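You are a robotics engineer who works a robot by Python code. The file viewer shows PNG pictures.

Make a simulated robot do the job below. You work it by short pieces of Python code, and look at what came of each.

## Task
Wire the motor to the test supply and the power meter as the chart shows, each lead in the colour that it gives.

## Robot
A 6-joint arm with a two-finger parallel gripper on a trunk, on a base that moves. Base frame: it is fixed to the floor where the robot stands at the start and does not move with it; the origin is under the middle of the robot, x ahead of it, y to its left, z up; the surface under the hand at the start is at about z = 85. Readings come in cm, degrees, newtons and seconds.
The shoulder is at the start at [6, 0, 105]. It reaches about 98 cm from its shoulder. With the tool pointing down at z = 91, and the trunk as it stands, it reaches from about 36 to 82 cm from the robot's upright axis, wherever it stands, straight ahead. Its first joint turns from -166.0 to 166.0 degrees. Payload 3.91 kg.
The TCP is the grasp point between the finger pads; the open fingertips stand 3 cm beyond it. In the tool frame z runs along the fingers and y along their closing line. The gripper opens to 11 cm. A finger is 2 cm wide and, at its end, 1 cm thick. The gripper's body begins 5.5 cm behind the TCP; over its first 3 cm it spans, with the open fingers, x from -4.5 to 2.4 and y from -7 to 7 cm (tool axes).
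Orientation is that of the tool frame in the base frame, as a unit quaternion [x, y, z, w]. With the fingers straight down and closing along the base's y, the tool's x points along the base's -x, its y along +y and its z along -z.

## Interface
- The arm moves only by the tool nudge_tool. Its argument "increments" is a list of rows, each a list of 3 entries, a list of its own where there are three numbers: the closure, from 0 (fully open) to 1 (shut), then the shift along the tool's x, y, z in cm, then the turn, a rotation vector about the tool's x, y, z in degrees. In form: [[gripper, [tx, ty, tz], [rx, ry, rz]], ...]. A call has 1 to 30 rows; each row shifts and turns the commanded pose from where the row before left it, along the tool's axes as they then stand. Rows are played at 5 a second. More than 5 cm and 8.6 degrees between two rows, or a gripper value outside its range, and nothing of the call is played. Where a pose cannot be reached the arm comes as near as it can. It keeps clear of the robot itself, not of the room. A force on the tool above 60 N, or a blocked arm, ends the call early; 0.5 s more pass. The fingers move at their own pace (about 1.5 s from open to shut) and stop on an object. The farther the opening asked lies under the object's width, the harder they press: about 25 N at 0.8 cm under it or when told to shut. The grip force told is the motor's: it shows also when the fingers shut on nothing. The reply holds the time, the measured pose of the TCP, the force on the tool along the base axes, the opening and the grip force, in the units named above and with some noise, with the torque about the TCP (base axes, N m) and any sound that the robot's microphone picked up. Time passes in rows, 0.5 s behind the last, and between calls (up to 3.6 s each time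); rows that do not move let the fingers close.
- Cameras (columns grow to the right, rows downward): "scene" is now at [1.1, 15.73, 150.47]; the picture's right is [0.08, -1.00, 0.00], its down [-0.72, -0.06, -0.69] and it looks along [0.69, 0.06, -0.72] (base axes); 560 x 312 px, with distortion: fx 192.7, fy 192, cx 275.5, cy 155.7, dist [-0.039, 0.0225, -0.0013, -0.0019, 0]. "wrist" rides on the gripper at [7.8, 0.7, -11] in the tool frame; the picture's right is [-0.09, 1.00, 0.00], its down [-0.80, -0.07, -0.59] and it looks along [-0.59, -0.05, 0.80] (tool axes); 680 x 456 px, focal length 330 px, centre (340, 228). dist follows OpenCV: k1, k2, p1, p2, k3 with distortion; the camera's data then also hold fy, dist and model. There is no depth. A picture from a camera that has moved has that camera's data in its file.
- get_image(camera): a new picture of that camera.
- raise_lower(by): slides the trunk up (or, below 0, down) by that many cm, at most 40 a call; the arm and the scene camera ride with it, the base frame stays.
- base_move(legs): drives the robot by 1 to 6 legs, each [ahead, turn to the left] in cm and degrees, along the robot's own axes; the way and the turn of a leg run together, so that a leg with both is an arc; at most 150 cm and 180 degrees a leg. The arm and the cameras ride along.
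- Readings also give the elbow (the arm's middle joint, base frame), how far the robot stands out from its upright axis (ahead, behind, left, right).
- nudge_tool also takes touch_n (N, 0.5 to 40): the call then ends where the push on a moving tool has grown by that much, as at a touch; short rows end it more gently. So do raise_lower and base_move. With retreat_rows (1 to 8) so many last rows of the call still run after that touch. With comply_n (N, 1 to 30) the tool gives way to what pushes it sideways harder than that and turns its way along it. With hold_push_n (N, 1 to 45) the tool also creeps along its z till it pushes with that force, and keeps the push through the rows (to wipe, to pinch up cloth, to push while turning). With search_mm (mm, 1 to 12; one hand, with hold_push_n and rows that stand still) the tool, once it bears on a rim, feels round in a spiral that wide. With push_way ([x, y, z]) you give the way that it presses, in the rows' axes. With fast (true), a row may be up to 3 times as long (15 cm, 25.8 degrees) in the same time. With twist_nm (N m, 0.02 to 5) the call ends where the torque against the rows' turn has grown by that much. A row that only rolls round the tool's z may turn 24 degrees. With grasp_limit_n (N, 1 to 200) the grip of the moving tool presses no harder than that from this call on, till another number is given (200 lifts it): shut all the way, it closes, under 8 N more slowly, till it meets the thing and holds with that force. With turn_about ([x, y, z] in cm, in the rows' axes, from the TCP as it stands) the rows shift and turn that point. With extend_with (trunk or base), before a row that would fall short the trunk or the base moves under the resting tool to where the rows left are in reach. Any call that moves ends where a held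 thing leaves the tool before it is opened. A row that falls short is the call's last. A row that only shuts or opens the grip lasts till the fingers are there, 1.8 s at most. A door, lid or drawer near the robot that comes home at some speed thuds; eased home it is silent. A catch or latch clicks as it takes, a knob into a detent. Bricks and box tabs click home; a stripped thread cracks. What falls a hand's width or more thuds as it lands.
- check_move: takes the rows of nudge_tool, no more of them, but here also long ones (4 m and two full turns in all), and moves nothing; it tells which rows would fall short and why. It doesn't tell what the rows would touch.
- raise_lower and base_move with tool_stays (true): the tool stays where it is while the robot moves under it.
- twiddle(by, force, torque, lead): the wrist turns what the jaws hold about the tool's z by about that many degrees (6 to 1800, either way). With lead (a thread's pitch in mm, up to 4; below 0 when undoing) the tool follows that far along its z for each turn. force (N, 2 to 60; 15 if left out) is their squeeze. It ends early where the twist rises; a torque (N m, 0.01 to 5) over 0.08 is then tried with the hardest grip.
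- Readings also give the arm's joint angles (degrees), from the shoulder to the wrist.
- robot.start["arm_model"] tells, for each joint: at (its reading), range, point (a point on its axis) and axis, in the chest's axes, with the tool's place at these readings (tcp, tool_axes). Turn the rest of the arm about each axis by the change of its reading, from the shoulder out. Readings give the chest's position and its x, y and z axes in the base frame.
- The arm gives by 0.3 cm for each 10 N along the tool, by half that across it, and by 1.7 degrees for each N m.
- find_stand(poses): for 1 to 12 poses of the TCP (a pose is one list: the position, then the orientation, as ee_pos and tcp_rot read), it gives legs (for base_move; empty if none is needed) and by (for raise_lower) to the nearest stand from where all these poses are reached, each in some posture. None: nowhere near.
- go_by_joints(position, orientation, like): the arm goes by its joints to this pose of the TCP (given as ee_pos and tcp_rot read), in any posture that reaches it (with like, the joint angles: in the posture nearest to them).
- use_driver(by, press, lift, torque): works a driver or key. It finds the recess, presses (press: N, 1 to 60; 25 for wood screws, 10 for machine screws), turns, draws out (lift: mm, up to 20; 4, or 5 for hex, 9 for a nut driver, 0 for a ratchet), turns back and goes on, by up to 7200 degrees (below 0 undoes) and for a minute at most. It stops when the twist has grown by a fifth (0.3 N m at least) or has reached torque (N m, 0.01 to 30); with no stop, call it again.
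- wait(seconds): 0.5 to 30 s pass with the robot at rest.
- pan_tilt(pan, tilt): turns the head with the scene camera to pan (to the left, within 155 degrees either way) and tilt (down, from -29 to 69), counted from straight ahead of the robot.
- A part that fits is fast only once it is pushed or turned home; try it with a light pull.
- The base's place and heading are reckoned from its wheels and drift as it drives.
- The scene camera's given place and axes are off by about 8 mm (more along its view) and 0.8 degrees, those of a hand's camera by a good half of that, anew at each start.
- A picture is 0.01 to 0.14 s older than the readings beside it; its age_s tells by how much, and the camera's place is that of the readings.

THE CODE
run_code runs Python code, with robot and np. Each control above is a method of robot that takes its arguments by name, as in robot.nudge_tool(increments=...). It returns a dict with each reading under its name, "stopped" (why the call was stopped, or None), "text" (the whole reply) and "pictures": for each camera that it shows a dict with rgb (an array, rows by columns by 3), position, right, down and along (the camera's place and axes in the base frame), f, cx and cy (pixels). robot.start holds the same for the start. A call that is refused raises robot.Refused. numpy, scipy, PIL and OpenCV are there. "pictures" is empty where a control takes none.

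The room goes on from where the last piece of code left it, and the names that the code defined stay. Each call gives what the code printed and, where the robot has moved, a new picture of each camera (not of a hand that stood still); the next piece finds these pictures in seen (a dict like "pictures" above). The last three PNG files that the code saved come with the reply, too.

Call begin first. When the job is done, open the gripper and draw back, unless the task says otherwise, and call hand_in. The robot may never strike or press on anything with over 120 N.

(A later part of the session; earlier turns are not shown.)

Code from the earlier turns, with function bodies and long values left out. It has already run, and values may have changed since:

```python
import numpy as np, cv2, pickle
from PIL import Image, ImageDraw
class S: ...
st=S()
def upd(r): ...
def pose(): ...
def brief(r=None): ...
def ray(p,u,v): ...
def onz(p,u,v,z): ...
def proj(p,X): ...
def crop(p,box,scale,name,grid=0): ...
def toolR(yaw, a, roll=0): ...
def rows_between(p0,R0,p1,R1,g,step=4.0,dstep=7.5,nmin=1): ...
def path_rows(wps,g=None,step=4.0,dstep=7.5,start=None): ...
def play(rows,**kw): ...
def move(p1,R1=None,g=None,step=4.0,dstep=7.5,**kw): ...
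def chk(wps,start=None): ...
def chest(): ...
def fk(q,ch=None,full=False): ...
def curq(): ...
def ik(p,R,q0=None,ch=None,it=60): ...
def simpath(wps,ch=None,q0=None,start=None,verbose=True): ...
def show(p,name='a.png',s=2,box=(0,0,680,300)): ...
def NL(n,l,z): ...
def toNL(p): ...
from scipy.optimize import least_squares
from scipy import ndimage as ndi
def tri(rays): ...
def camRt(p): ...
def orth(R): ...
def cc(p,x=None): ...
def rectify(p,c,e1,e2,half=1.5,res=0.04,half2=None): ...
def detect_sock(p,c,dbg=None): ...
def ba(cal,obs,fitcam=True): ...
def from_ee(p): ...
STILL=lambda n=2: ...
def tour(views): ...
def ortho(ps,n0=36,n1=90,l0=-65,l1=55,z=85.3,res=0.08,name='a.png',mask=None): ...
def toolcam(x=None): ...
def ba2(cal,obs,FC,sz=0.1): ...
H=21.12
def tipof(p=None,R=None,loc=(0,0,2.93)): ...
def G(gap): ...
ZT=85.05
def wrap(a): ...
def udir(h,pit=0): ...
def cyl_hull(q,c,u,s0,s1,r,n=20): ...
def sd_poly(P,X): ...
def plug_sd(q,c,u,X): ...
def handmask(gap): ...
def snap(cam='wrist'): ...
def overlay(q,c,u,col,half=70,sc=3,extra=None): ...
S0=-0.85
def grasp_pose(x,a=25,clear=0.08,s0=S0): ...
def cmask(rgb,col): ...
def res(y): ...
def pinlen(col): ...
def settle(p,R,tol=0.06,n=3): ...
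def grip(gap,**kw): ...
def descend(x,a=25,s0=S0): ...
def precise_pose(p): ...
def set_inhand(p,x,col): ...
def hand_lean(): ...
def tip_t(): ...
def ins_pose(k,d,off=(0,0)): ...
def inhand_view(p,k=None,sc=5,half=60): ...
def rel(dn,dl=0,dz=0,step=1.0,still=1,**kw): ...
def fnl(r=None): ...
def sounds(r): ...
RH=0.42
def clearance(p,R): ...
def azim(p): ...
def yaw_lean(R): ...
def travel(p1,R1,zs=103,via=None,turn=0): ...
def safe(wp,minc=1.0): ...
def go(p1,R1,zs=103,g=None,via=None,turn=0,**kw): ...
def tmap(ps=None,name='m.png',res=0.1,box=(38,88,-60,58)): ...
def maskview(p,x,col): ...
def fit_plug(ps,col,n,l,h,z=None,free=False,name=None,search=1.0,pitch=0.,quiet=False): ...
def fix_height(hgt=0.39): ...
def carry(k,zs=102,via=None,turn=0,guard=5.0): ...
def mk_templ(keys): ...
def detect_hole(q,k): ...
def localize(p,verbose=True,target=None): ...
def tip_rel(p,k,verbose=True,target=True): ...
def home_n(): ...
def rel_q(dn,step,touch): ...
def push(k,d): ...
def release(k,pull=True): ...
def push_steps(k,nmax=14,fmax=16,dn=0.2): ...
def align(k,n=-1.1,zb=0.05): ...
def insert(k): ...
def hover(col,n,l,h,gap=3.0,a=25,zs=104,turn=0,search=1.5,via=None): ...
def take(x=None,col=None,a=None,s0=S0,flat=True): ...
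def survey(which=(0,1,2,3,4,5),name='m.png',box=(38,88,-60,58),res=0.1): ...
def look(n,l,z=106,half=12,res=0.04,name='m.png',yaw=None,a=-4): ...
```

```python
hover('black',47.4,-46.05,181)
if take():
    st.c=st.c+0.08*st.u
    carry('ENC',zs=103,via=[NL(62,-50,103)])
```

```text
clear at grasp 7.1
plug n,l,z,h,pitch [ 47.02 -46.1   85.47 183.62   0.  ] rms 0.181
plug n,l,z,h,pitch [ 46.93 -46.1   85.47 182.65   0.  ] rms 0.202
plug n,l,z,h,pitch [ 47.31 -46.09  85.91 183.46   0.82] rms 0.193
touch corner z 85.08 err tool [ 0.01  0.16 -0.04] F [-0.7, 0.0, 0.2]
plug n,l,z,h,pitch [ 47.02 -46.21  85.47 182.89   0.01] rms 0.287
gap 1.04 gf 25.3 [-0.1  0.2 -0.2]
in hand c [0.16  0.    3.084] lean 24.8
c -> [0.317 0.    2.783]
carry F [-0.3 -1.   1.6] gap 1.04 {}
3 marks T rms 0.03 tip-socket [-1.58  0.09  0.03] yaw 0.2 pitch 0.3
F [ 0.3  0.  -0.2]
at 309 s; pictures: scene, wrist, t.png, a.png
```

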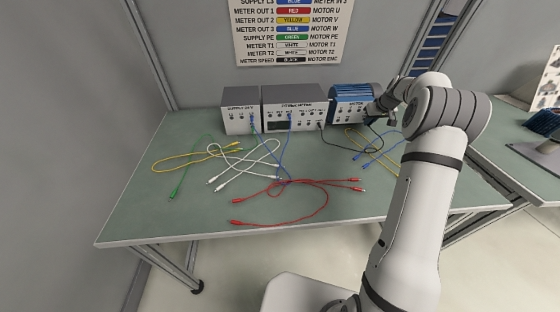

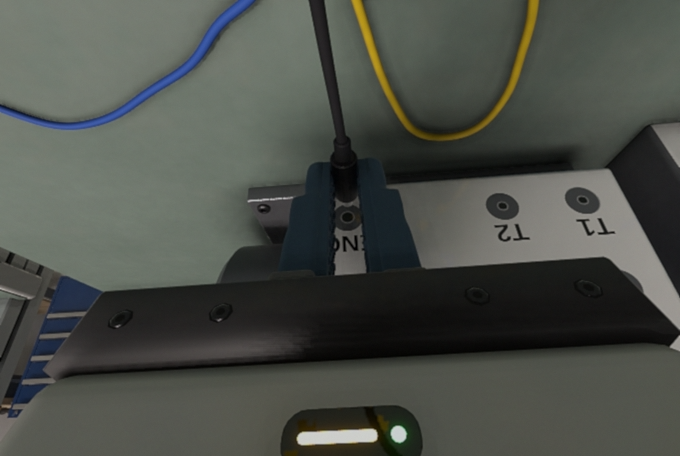

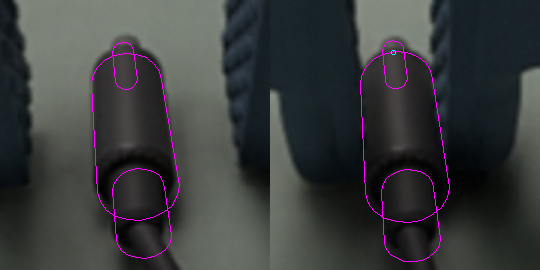

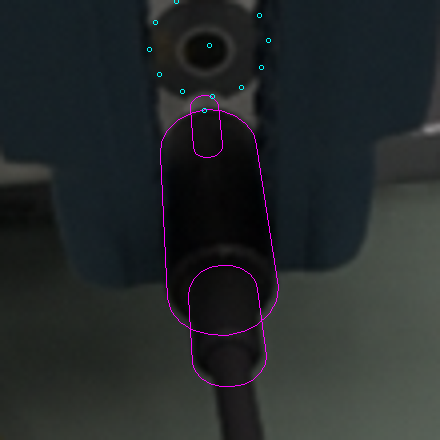

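```python
def align(k,n=-1.1,zb=0.07):
    for i in range(4):
        d=tip_rel(snap(),k,False)-[0,0,zb]
        if abs(d[1])<0.06 and abs(d[2])<0.06 and abs(d[0]-n)<0.5: break
        gn=1.0 if max(abs(d[1:]))>0.25 else 0.7
        rel(n-d[0] if i==0 else 0,-d[1]*gn,-d[2]*gn,step=0.4,still=2)
    print('aligned',d.round(2)); return d
def push_steps(k,nmax=14,fmax=16,dn=0.2):
    heard=[];L=[]
    for i in range(nmax):
        r=rel(dn,still=2); d=tip_rel(snap(),k,False,False); f=fnl(); heard.append(r.get('heard')); L.append('%.2f:%.0f%s'%(d[0],f[0],'*'+r['heard'] if r.get('heard') else ''))
        if f[0]<-fmax: break
        if d[0]<(-0.05 if st.col=='black' else 0.1) and f[0]<-8.5: print('MISSED'); break
    print(' '.join(L),'| end',d.round(2),f)
    Image.fromarray(inhand_view(snap(),k,4,55)).save('a.png')
    return any(h and 'snap' in h for h in heard)
if insert('ENC'):
    s1=look(60,4,half=14,name=None); s2=look(64,24,half=14,name=None)
    ortho([s1,s2],48,86,-6,44,z=ZT+RH,res=0.04,name='m.png')
```

```text
aligned [-1.11  0.04 -0.  ]
-0.35:-1 -0.23:-2 -0.11:-3 0.01:-7 0.17:-10 0.36:-8 0.54:-7*snap 0.64:-12 0.62:-18 | end [0.62 0.01 0.06] [-17.6   4.6  -1.3]
 pull [0.59 0.   0.08] [ 1.6 -3.2  0.2]
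 rest [-2.6 -2.6  1.5]
at 330 s; pictures: scene, wrist, a.png, m.png
```

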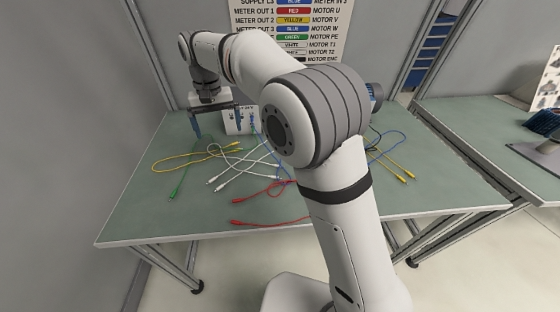

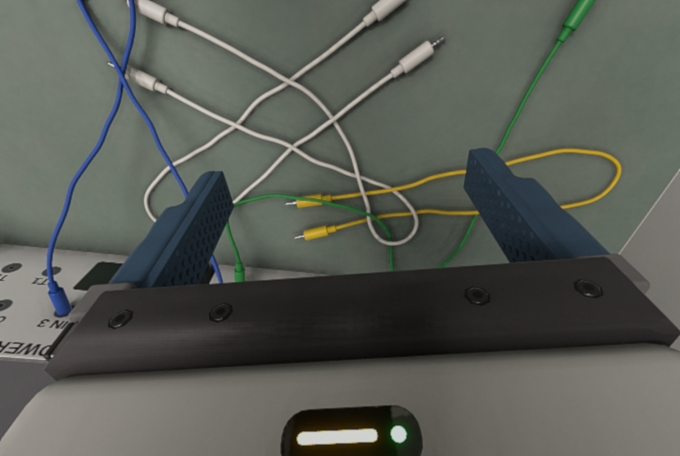

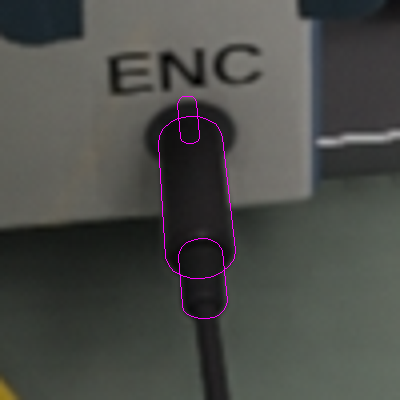

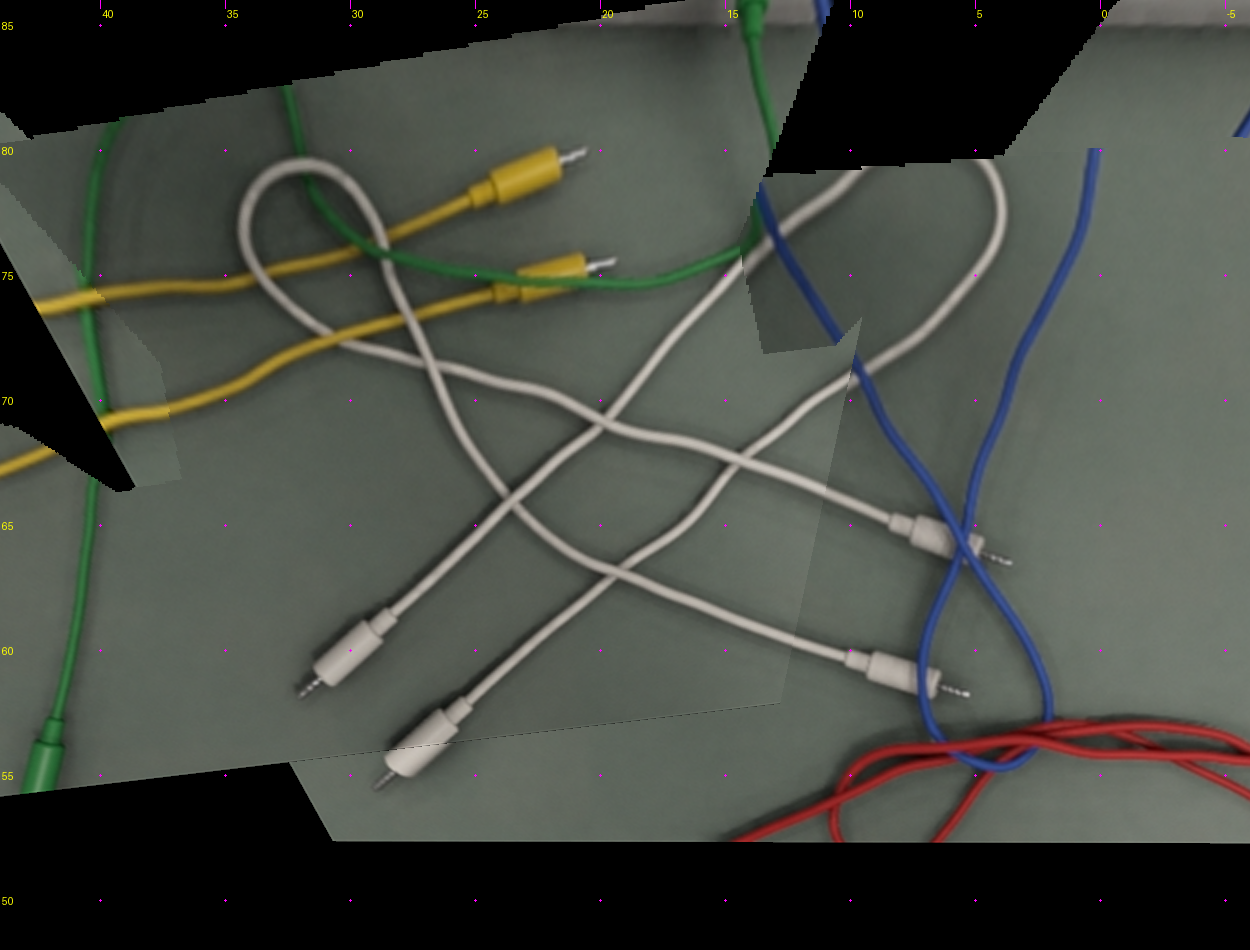

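```python
a=ortho([s1],53,70,-1,14,z=ZT+RH,res=0.03,name=None); b=ortho([s2],53,70,-1,14,z=ZT+RH,res=0.03,name=None)
Image.fromarray(np.hstack([a,b])).save('a.png'); print(toNL(cc(s1)['position']),toNL(cc(s2)['position']))
```

```text
[ 53.459   3.321 117.206] [ 57.712  23.281 117.21 ]
at 330 s; pictures: a.png
```

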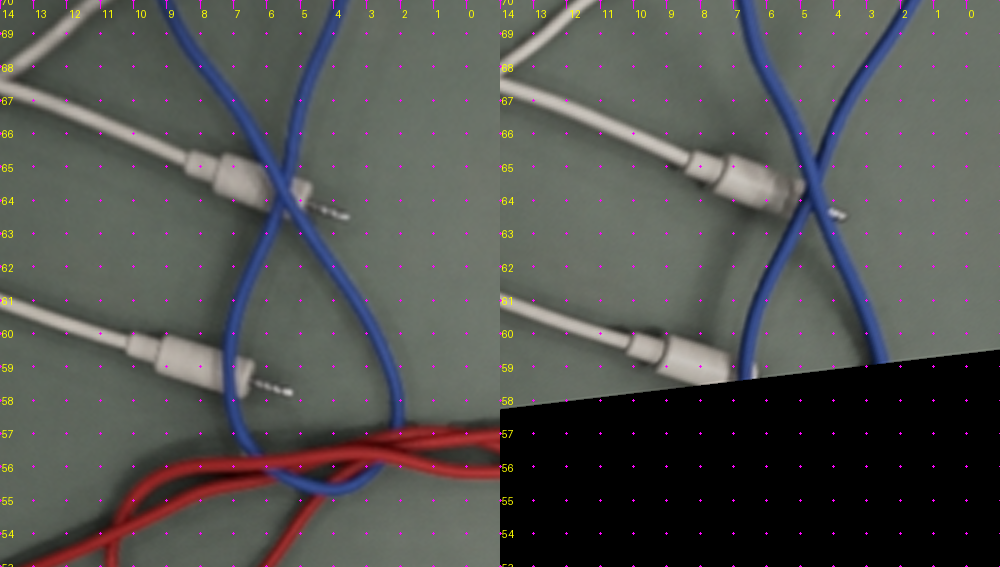

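```python
def othermask(rgb,col):
    m=np.zeros(rgb.shape[:2],bool)
    for c in('blue','red','yellow','green'):
        if c!=col: m|=cmask(rgb,c)>0.55
    return ndi.binary_dilation(m,iterations=2)
def fit_plug(ps,col,n,l,h,z=None,free=False,name=None,search=1.0,pitch=0.,quiet=False):
    z=ZT+RH if z is None else z
    Q_=[cc(p) for p in ps]; M=[cmask(p['rgb'],col) for p in ps]; HMs=[handmask(p.get('gap',11))&~othermask(p['rgb'],col) for p in ps]
    def window(x,pad):
        W=[]
        for q,m,hm in zip(Q_,M,HMs):
            P=cyl_hull(q,NL(*x[:3]),udir(x[3],x[4]),-2.4,1.3+pad,0.58+pad)
            k=np.zeros((456,680),np.uint8); cv2.fillConvexPoly(k,P.round().astype(np.int32),1); v,u=np.nonzero(k&hm); W.append((np.c_[u,v].astype(float),m[v,u]))
        return W
    def res(x,W,soft,sz,sp):
        out=[1/(1+np.exp(np.clip(plug_sd(q,NL(*x[:3]),udir(x[3],x[4]),X)/soft,-30,30)))-m for q,(X,m) in zip(Q_,W) if len(X)]
        return np.r_[np.concatenate(out),(x[2]-z)/sz,(x[4]-pitch)/sp]
    x=np.array([n,l,z,h,pitch])
    for pad,soft,fr in((search+0.3,2.5,0),(0.6,1.2,free),(0.35,0.6,free)):
        W=window(x,pad); s=least_squares(res,x,args=(W,soft,0.3 if fr else 0.002,10 if fr else 0.05),x_scale=[.1,.1,.1,2,2],max_nfev=25); x=s.x
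    if not quiet: print('plug n,l,z,h,pitch',x.round(2),'rms %.3f'%np.sqrt(np.mean(s.fun**2)))
    return x
x=np.array([64.42,6.2,ZT+RH,-109.4,0])
pg,Rg=grasp_pose(x); u=udir(x[3])
go(pg-4.5*u-Rg[:,2]*7,Rg,g=G(2.5)); pw0=snap()
xx=fit_plug([pw0],'white',*x[[0,1,3]],search=0.3)
Image.fromarray(maskview(pw0,xx,'white')).save('a.png')
```

```text
plug n,l,z,h,pitch [  64.09    5.31   85.47 -110.07   -0.  ] rms 0.172
at 335 s; pictures: scene, wrist, a.png
```

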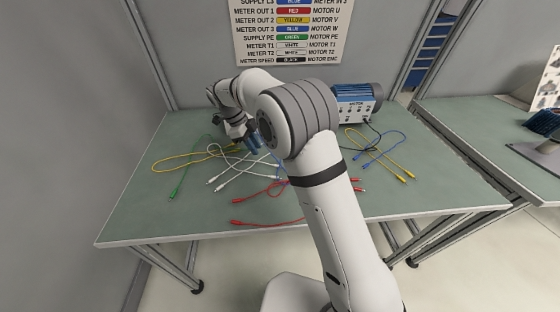

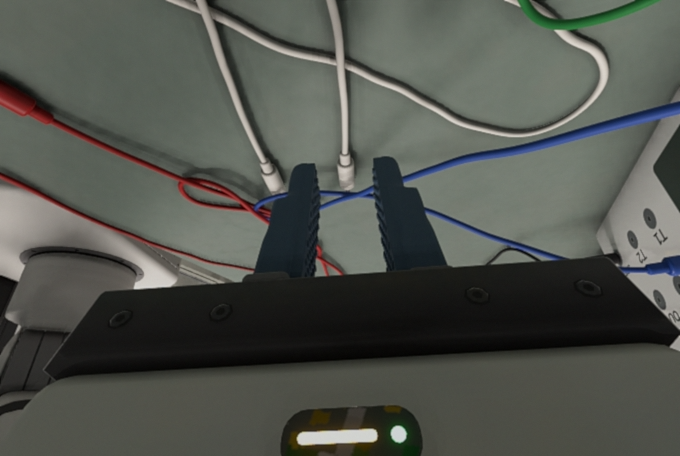

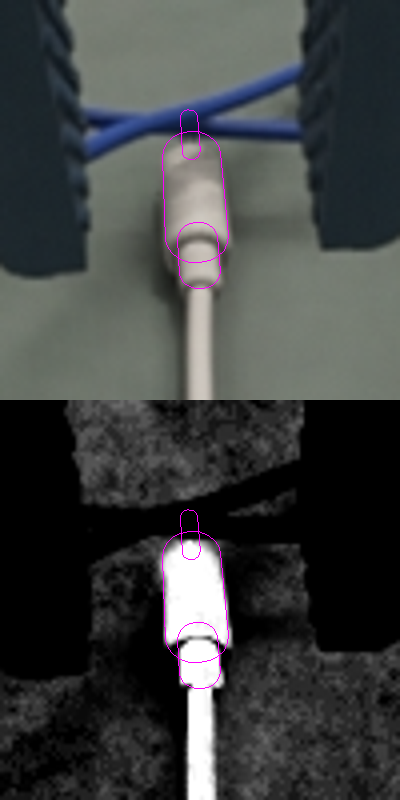

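```python
x=fit_plug([s1,s2],'white',64.42,6.2,-109.4,search=0.3)
def slide_in(x,back=4.5,a=25,s0=S0):
    pg,Rg=grasp_pose(x,a,0.0,s0); u=udir(x[3])
    r=play(path_rows([(pg-back*u+[0,0,0.6],Rg)],step=0.5),touch_n=3); 
    if r['stopped']: return False
    r=play(path_rows([(pg+[0,0,0.3],Rg)],step=0.4),touch_n=3); play(STILL(1))
    return not r['stopped']
def touch_down(x,a=25,s0=S0):
    pg,Rg=grasp_pose(x,a,0.0,s0)
    r=upd(robot.nudge_tool(increments=path_rows([(pg-[0,0,0.3],Rg)],step=0.1),touch_n=2.5))
    p,R=pose(); print('touch' if r['stopped'] else 'NO touch','corner z %.2f'%tipof(loc=(0.93,0,2.93))[2],'err tool',(R.T@(p-pg)).round(2),'F',r['contact_force'])
    rel(0,0,0.05,still=1)
if slide_in(x): touch_down(x)
pw1=snap()
Image.fromarray(np.hstack([overlay(cc(p),NL(*x[:3]),udir(x[3]),'white',45,4) for p in (s1,pw0,pw1)])).save('a.png')
```

```text
plug n,l,z,h,pitch [  64.39    6.09   85.47 -109.11   -0.  ] rms 0.176
touch corner z 85.14 err tool [ 0.09 -0.05 -0.14] F [0.0, -0.2, 0.8]
at 343 s; pictures: scene, wrist, a.png
```

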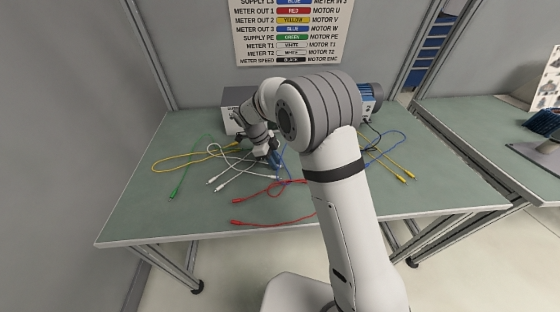

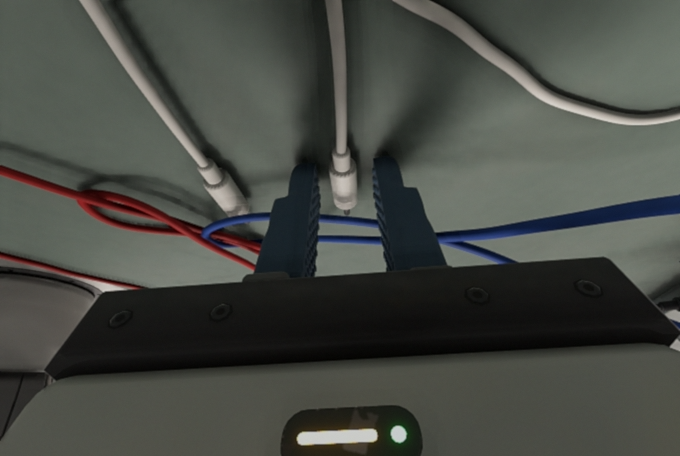

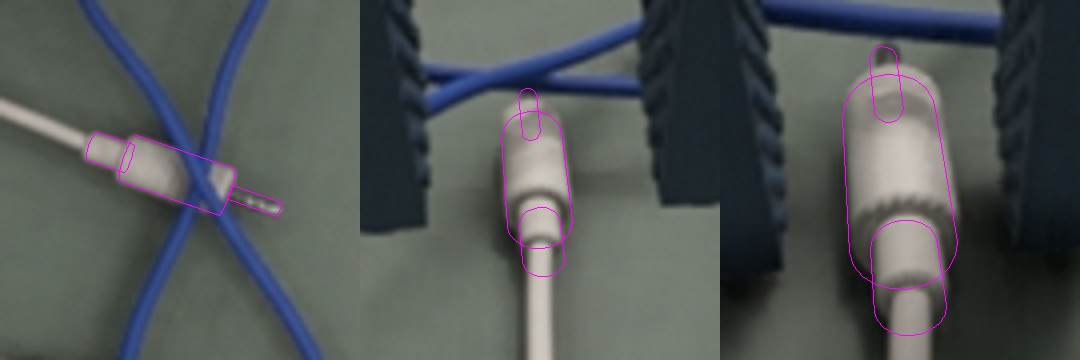

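```python
r=grip(0); brief(); pw2=snap(); set_inhand(pw1,x,'white'); fix_height()
p,R=pose(); u=udir(x[3])
r=play(path_rows([(p-1*u+[0,0,0.4],R),(p-5.5*u+[0,0,1.0],R),(p-7*u+[0,0,6],R)],step=0.6),touch_n=4); play(STILL(1)); pw3=snap()
def front_edge(p,verbose=True):
    # shift the in-hand model along its axis so that the handle's front rim matches the picture
    tc=toolcam(); I=p['rgb'].astype(np.float32); a=np.radians(hand_lean()); up=np.array([-np.sin(a),0,-np.cos(a)])
    ss=np.arange(-0.8,0.8,0.02); prof=[]
    for ang in (-45,-38,38,45):
        an=np.radians(ang); X=st.c+(1.31+ss[:,None])*st.u+0.585*(np.cos(an)*up+np.sin(an)*np.array([0,1,0]))
        uv=proj(tc,X).astype(np.float32); v=cv2.remap(I,uv[None,:,0],uv[None,:,1],cv2.INTER_CUBIC)[0]
        prof.append(np.linalg.norm(ndi.gaussian_filter1d(v,3,axis=0,order=1),axis=1))
    g=np.sum(prof,0); s=ss[g.argmax()]
    if verbose: print('front edge shift %.2f'%s)
    return s
s=front_edge(pw3); st.c=st.c+s*st.u
Image.fromarray(np.hstack([inhand_view(p,None,5,45) for p in (pw2,pw3)])).save('a.png')
```

```text
t 343.9 pos [57.76, 30.26, 88.2] q [0.679, 0.701, -0.149, 0.157] F [0.3, -0.1, 0.1] M [-0.02, 0.0, -0.01] gap 1.07 gf 25.0 stop None J [-42.3, 34.6, 0.0, 92.2, -20.1, 71.0, 140.1]
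in hand c [-0.22   0.     3.102] lean 25.2
c -> [-0.174  0.     3.018]
front edge shift 0.32
at 349 s; pictures: scene, wrist, a.png
```

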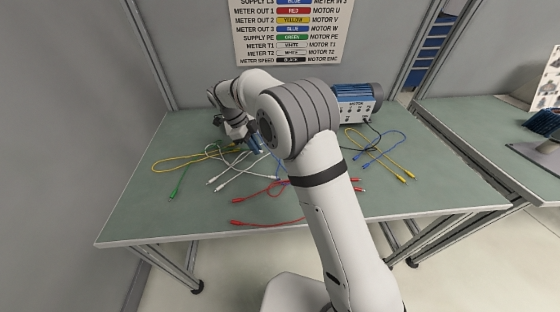

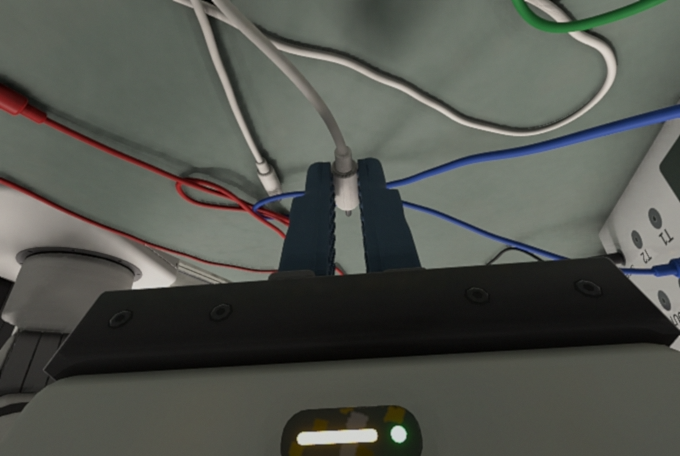

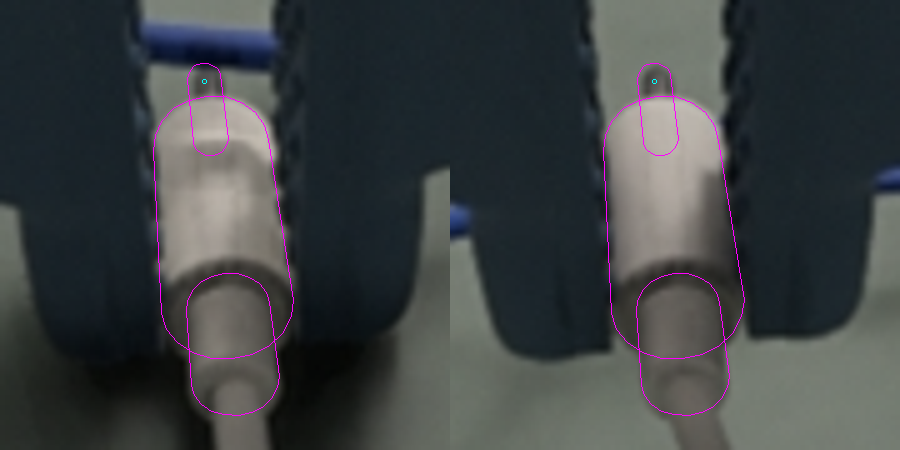

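```python
carry('mT1',zs=102)
```

```text
carry F [-0.9 -0.4 -0.3] gap 1.07 {}
2 marks T rms 0.01 tip-socket [-1.3   0.15 -0.02] yaw -0.1 pitch 0.3
F [0.6 0.1 0.3]
at 367 s; pictures: scene, wrist, a.png
```

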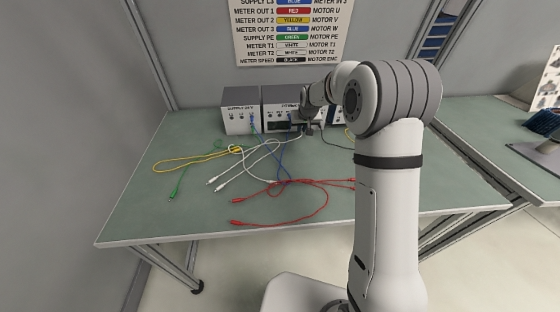

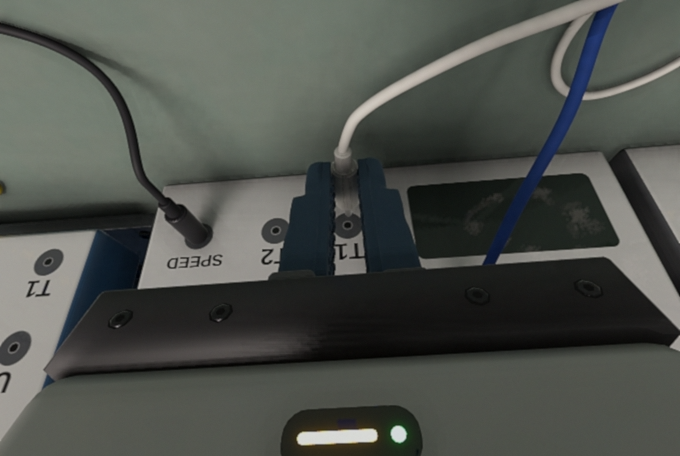

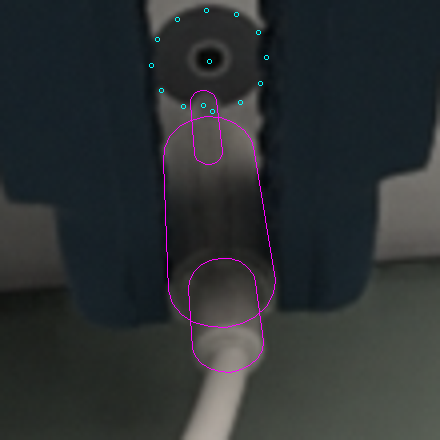

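```python
if insert('mT1'):
    s1=look(58,4,name=None); s2=look(62,26,name=None)
    ortho([s1,s2],48,86,-8,48,z=ZT+RH,res=0.045,name='m.png')
```

```text
aligned [-1.31 -0.03  0.  ]
-0.22:-0 0.02:-0 0.18:-2 0.28:-3 0.47:-4 0.71:-4 0.87:-7 0.85:-10 1.14:-8*snap 1.25:-9 1.29:-12 1.30:-16 | end [ 1.3   0.   -0.03] [-16.2   1.8  -0.9]
 pull [ 1.27  0.01 -0.01] [ 2.   2.2 -1.5]
 rest [-3.7  0.8 -1. ]
at 389 s; pictures: scene, wrist, a.png, m.png
```

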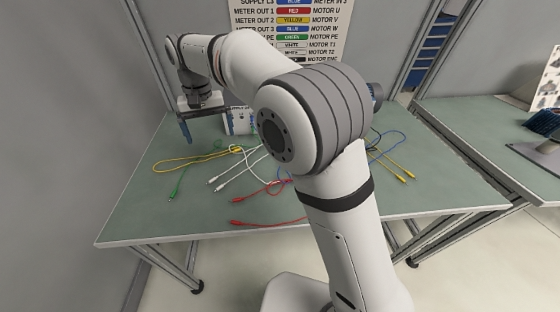

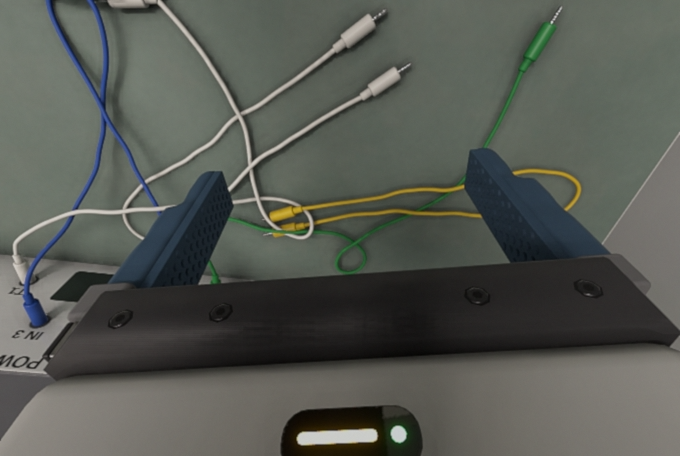

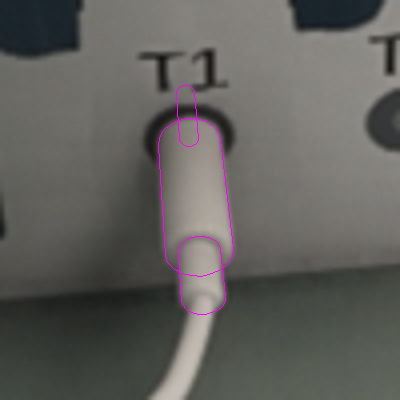

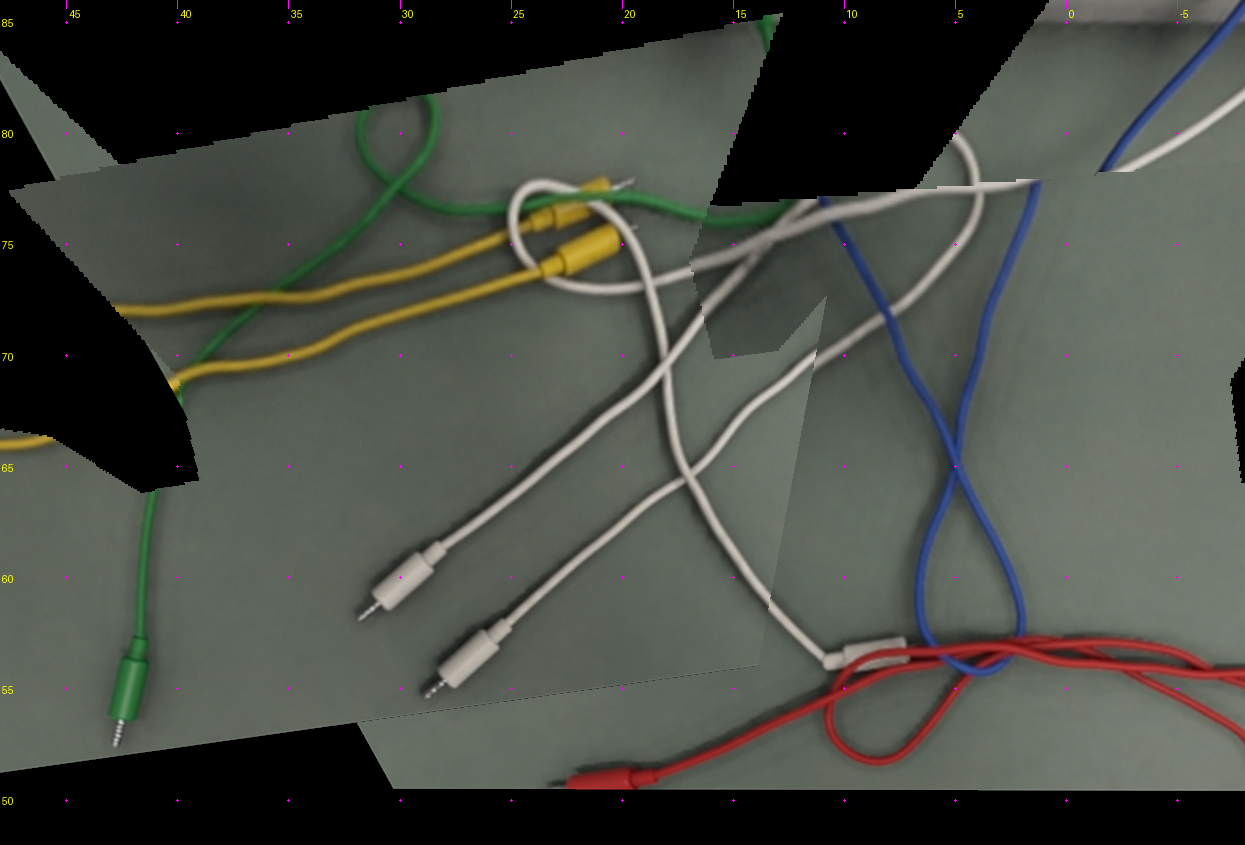

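```python
def pinch(n,l,h,gap=2.2,a=0,zs=104,ztip=0.0):
    R=toolR(H+h,a); pg=NL(n,l,ZT+ztip+0.93*abs(np.sin(np.radians(a))))-R[:,2]*2.93
    go(pg+[0,0,5],R,zs,G(gap)); s=snap()
    play(path_rows([(pg+[0,0,1.2],R)],step=1.0),touch_n=3)
    r=upd(robot.nudge_tool(increments=path_rows([(pg-[0,0,0.25],R)],step=0.15),touch_n=2.5))
    print('touch' if r['stopped'] else 'no touch',toNL(tipof()).round(2))
    if r['stopped']: rel(0,0,0.05)
    r=grip(0); print('gap',r['finger_gap']); return s
s=pinch(58.1,12.5,-135)
```

```text
touch [58.29 12.5  85.02]
gap 0.29
at 400 s; pictures: scene, wrist
```

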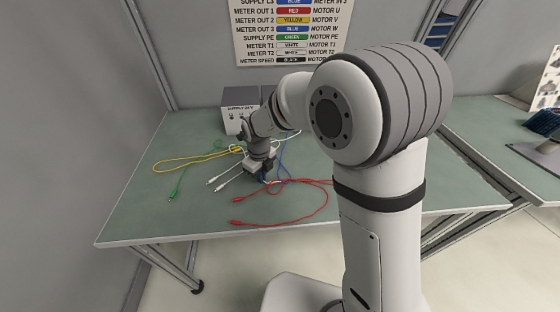

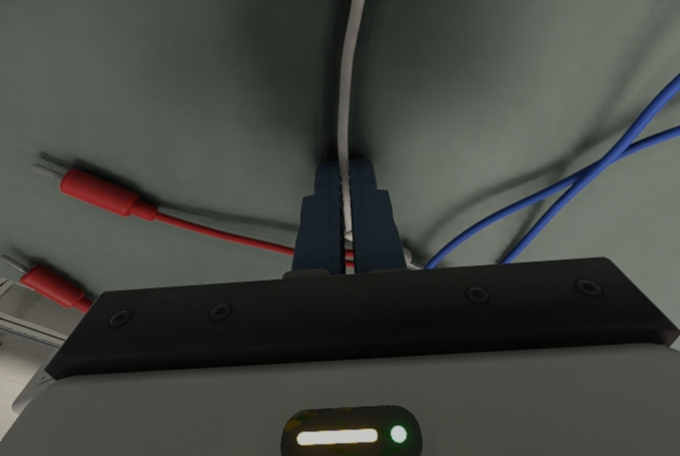

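```python
rel(1.0,7.8,0.3,step=0.5,touch_n=4); rel(0,0,-0.2); grip(1.6); rel(0,0,6,step=1.5)
s=look(56,16,half=9)
```

```text
at 412 s; pictures: scene, wrist, m.png
```

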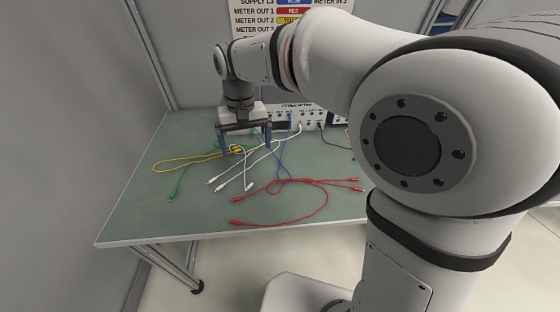

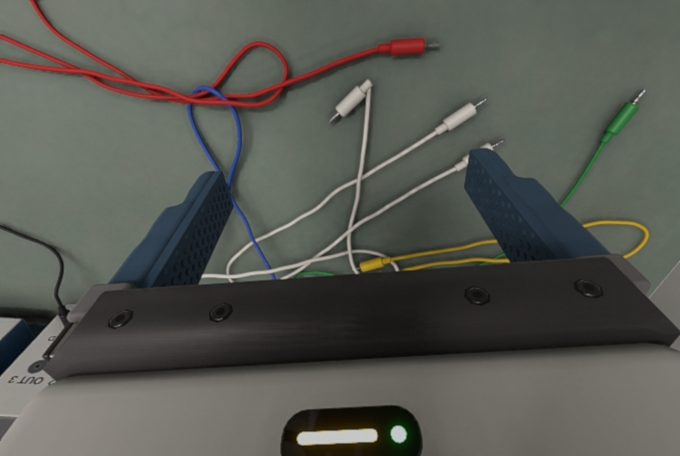

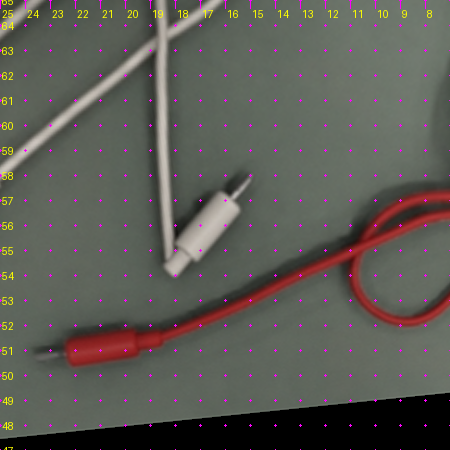

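```python
x0=fit_plug([s],'white',56,16.7,-41,search=0.2)
x=hover('white',*x0[[0,1,3]],gap=2.0,search=0.2)
```

```text
plug n,l,z,h,pitch [ 55.96  16.67  85.47 -41.32  -0.  ] rms 0.243
clear at grasp 7.1
plug n,l,z,h,pitch [ 56.03  16.46  85.47 -41.46  -0.  ] rms 0.282
plug n,l,z,h,pitch [ 56.19  16.35  85.47 -41.33  -0.01] rms 0.308
plug n,l,z,h,pitch [ 56.8   15.76  84.42 -40.61   5.01] rms 0.279
at 416 s; pictures: scene, wrist, a.png
```

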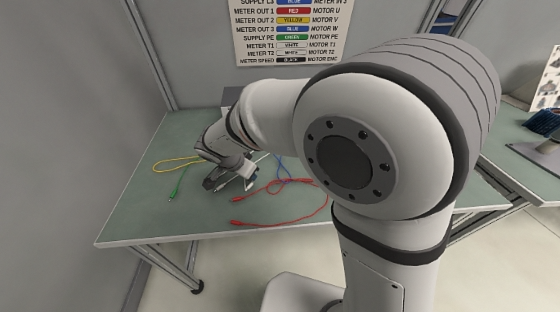

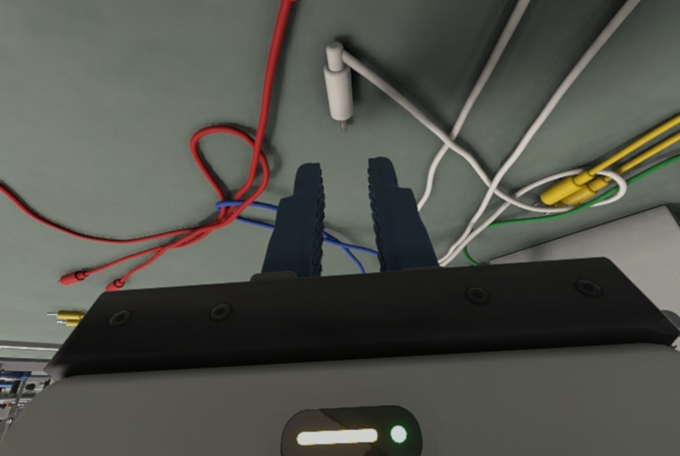

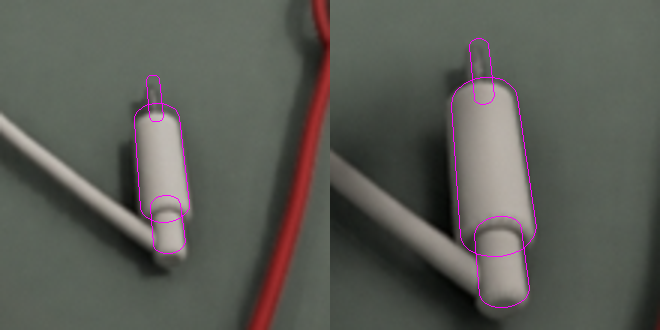

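```python
x=x0.copy(); x[:2]=0.7*x0[:2]+0.3*st.x[:2]
pg,Rg=grasp_pose(x,25,0.0); u=udir(x[3])
play(path_rows([(pg+1.8*u+[0,0,1.5],Rg)],step=1.0)+STILL(1)); settle(pg+1.8*u+[0,0,1.5],Rg,0.12,2)
r=play(path_rows([(pg+1.8*u+[0,0,0.2],Rg),(pg+[0,0,0.2],Rg)],step=0.3),touch_n=3); play(STILL(1))
touch_down(x); pw1=snap(); r=grip(0); pw2=snap(); brief()
set_inhand(pw1,x,'white'); fix_height()
rel(0,0,3); pw3=snap(); st.c=st.c+front_edge(pw3)*st.u; print(st.c)
Image.fromarray(np.hstack([inhand_view(p,None,4,45) for p in (pw1,pw2,pw3)])).save('a.png')
```

```text
touch corner z 85.09 err tool [-0.14 -0.06  0.02] F [0.3, -0.4, 0.8]
t 424.6 pos [45.22, 36.06, 88.16] q [0.171, 0.961, -0.039, 0.212] F [0.4, 0.1, -0.9] M [0.01, -0.01, 0.02] gap 1.04 gf 25.4 stop None J [-60.1, 19.8, 0.0, 117.4, -36.3, 44.7, 107.0]
in hand c [0.175 0.    2.916] lean 24.9
c -> [0.221 0.    2.829]
front edge shift -0.36
[0.548 0.    2.678]
at 426 s; pictures: scene, wrist, a.png
```

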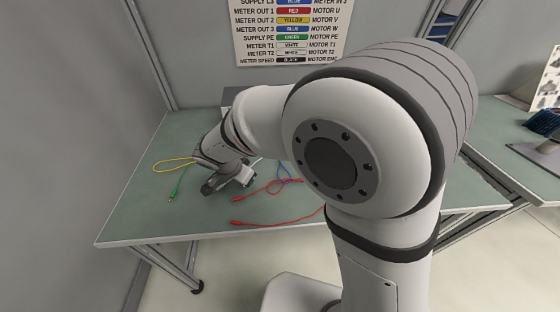

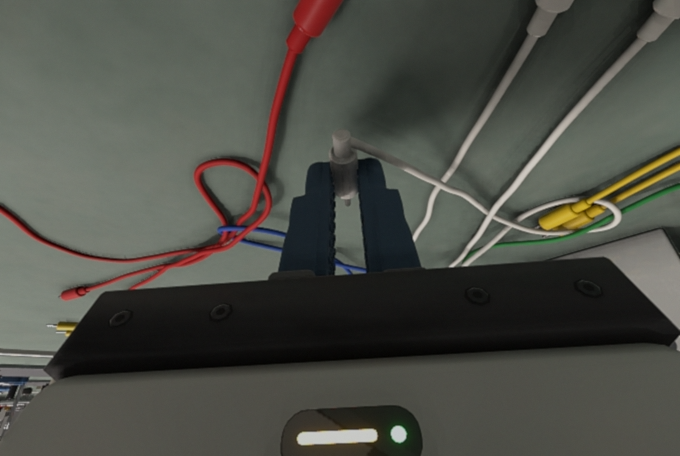

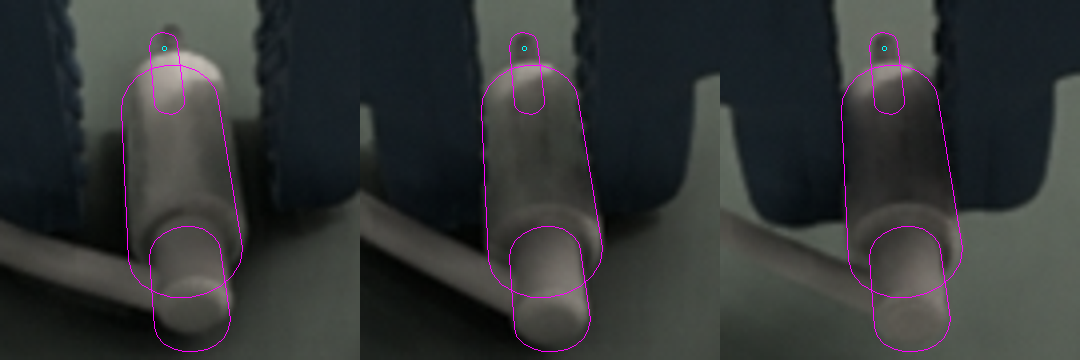

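```python
R=pose()[1]
wp=[(NL(56,14,94),R),(NL(57,4,95),toolR(H-60,25)),(NL(60,-8,96),toolR(H-60,25))]
r=play(path_rows(safe(wp),step=2),touch_n=4); print(fnl()); pm=snap('scene')
if not r['stopped']: carry('MT1',zs=97,guard=4)
crop(pm,(130,80,430,240),4,'b.png')
```

```text
[-0.2 -0.2 -1.1]
carry F [-0.8  1.6 -0.4] gap 1.04 {}
2 marks T rms 0.01 tip-socket [-1.52  0.08  0.04] yaw -0.2 pitch 0.2
F [ 0.1  1.1 -0.3]
at 450 s; pictures: scene, wrist, a.png, b.png
```

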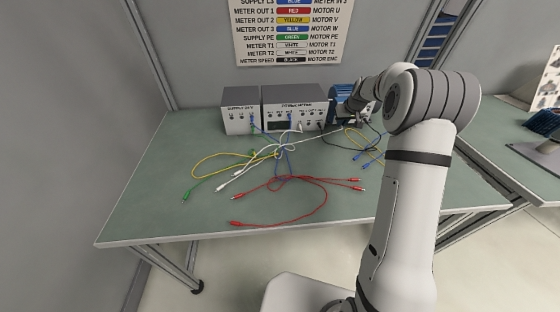

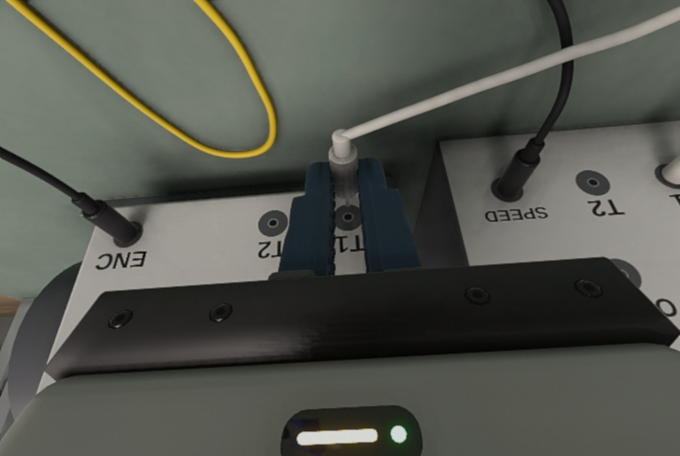

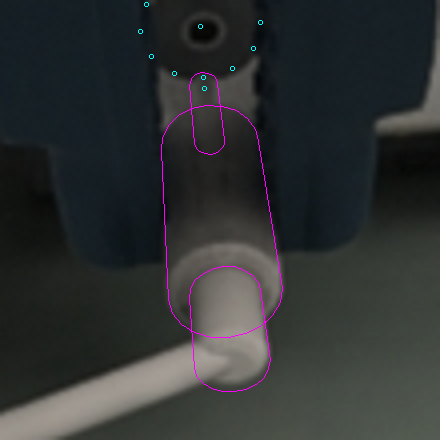

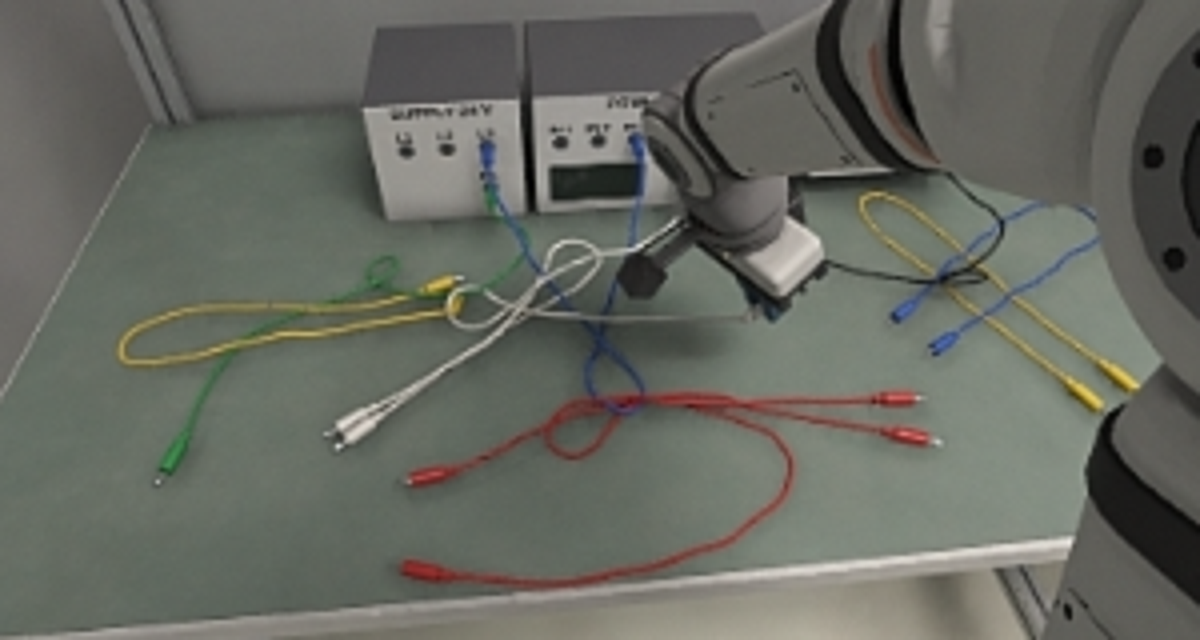

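```python
def regrip_push(k,back=0.55):
    f=fnl(); rel((f[0]+1)/27,step=0.3,still=2); grip(1.7); d0=tip_rel(snap(),k,False,False)
    rel(-back,step=0.3,still=2); d1=tip_rel(snap(),k,False,False); r=grip(0); print('regrip gap',r['finger_gap'],fnl())
    st.c=st.c+(d0[0]-d1[0])*st.u
    return push_steps(k,8,15,0.15)
d=align('MT1'); rel(-0.4-d[0],step=0.2,still=1)
ok=push_steps('MT1',16,13); print(ok)
if tip_rel(snap(),'MT1',False,False)[0]>0.6:
    ok2=regrip_push('MT1')
    if ok or ok2: release('MT1')
```

```text
aligned [-1.04 -0.06  0.03]
-0.30:-1 -0.09:-2 0.06:-4 0.24:-3 0.34:-5 0.44:-8 0.58:-11 0.77:-8 0.85:-13*snap 0.86:-19 | end [0.86 0.02 0.12] [-19.   -1.9   0.4]
True
regrip gap 1.05 [-0.7  1.2  0.1]
0.75:-6 0.76:-8 0.86:-8 0.86:-13 0.87:-17 | end [ 0.87 -0.01  0.11] [-16.7   0.2  -0.2]
 pull [ 0.86 -0.    0.12] [ 4.4 -0.2 -0.1]
 rest [-3.  -2.2 -0.2]
at 473 s; pictures: scene, wrist, a.png
```

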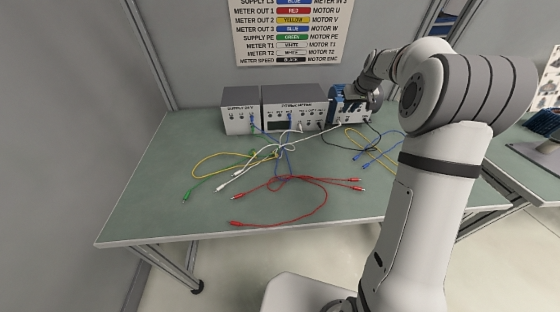

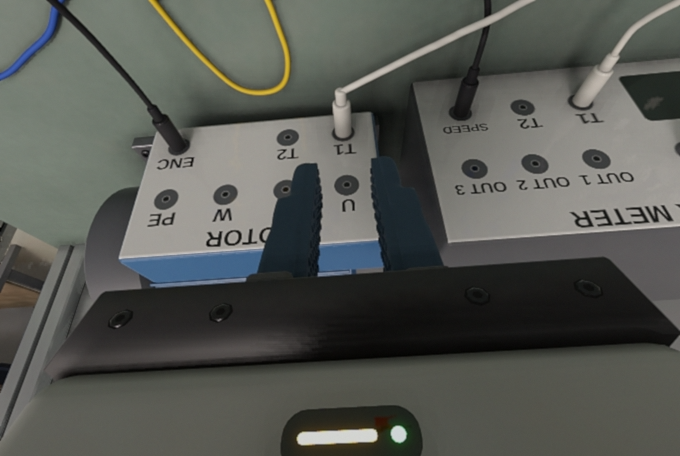

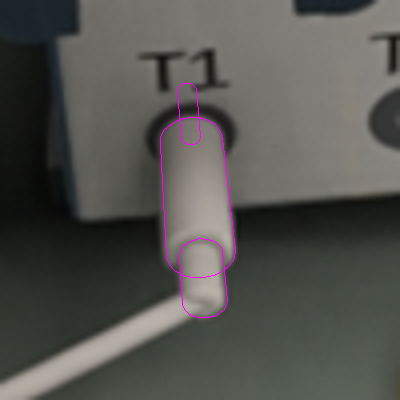

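```python
s1=look(68,4,z=108,name=None,a=2); s2=look(64,18,z=108,name=None,a=2); s3=look(54,26,z=108,name=None)
ortho([s1],52,86,-14,26,z=ZT+1.5,res=0.035,name='a.png'); ortho([s2,s3],46,86,2,46,z=ZT+RH,res=0.04,name='m.png')
```

```text
at 479 s; pictures: scene, wrist, a.png, m.png
```

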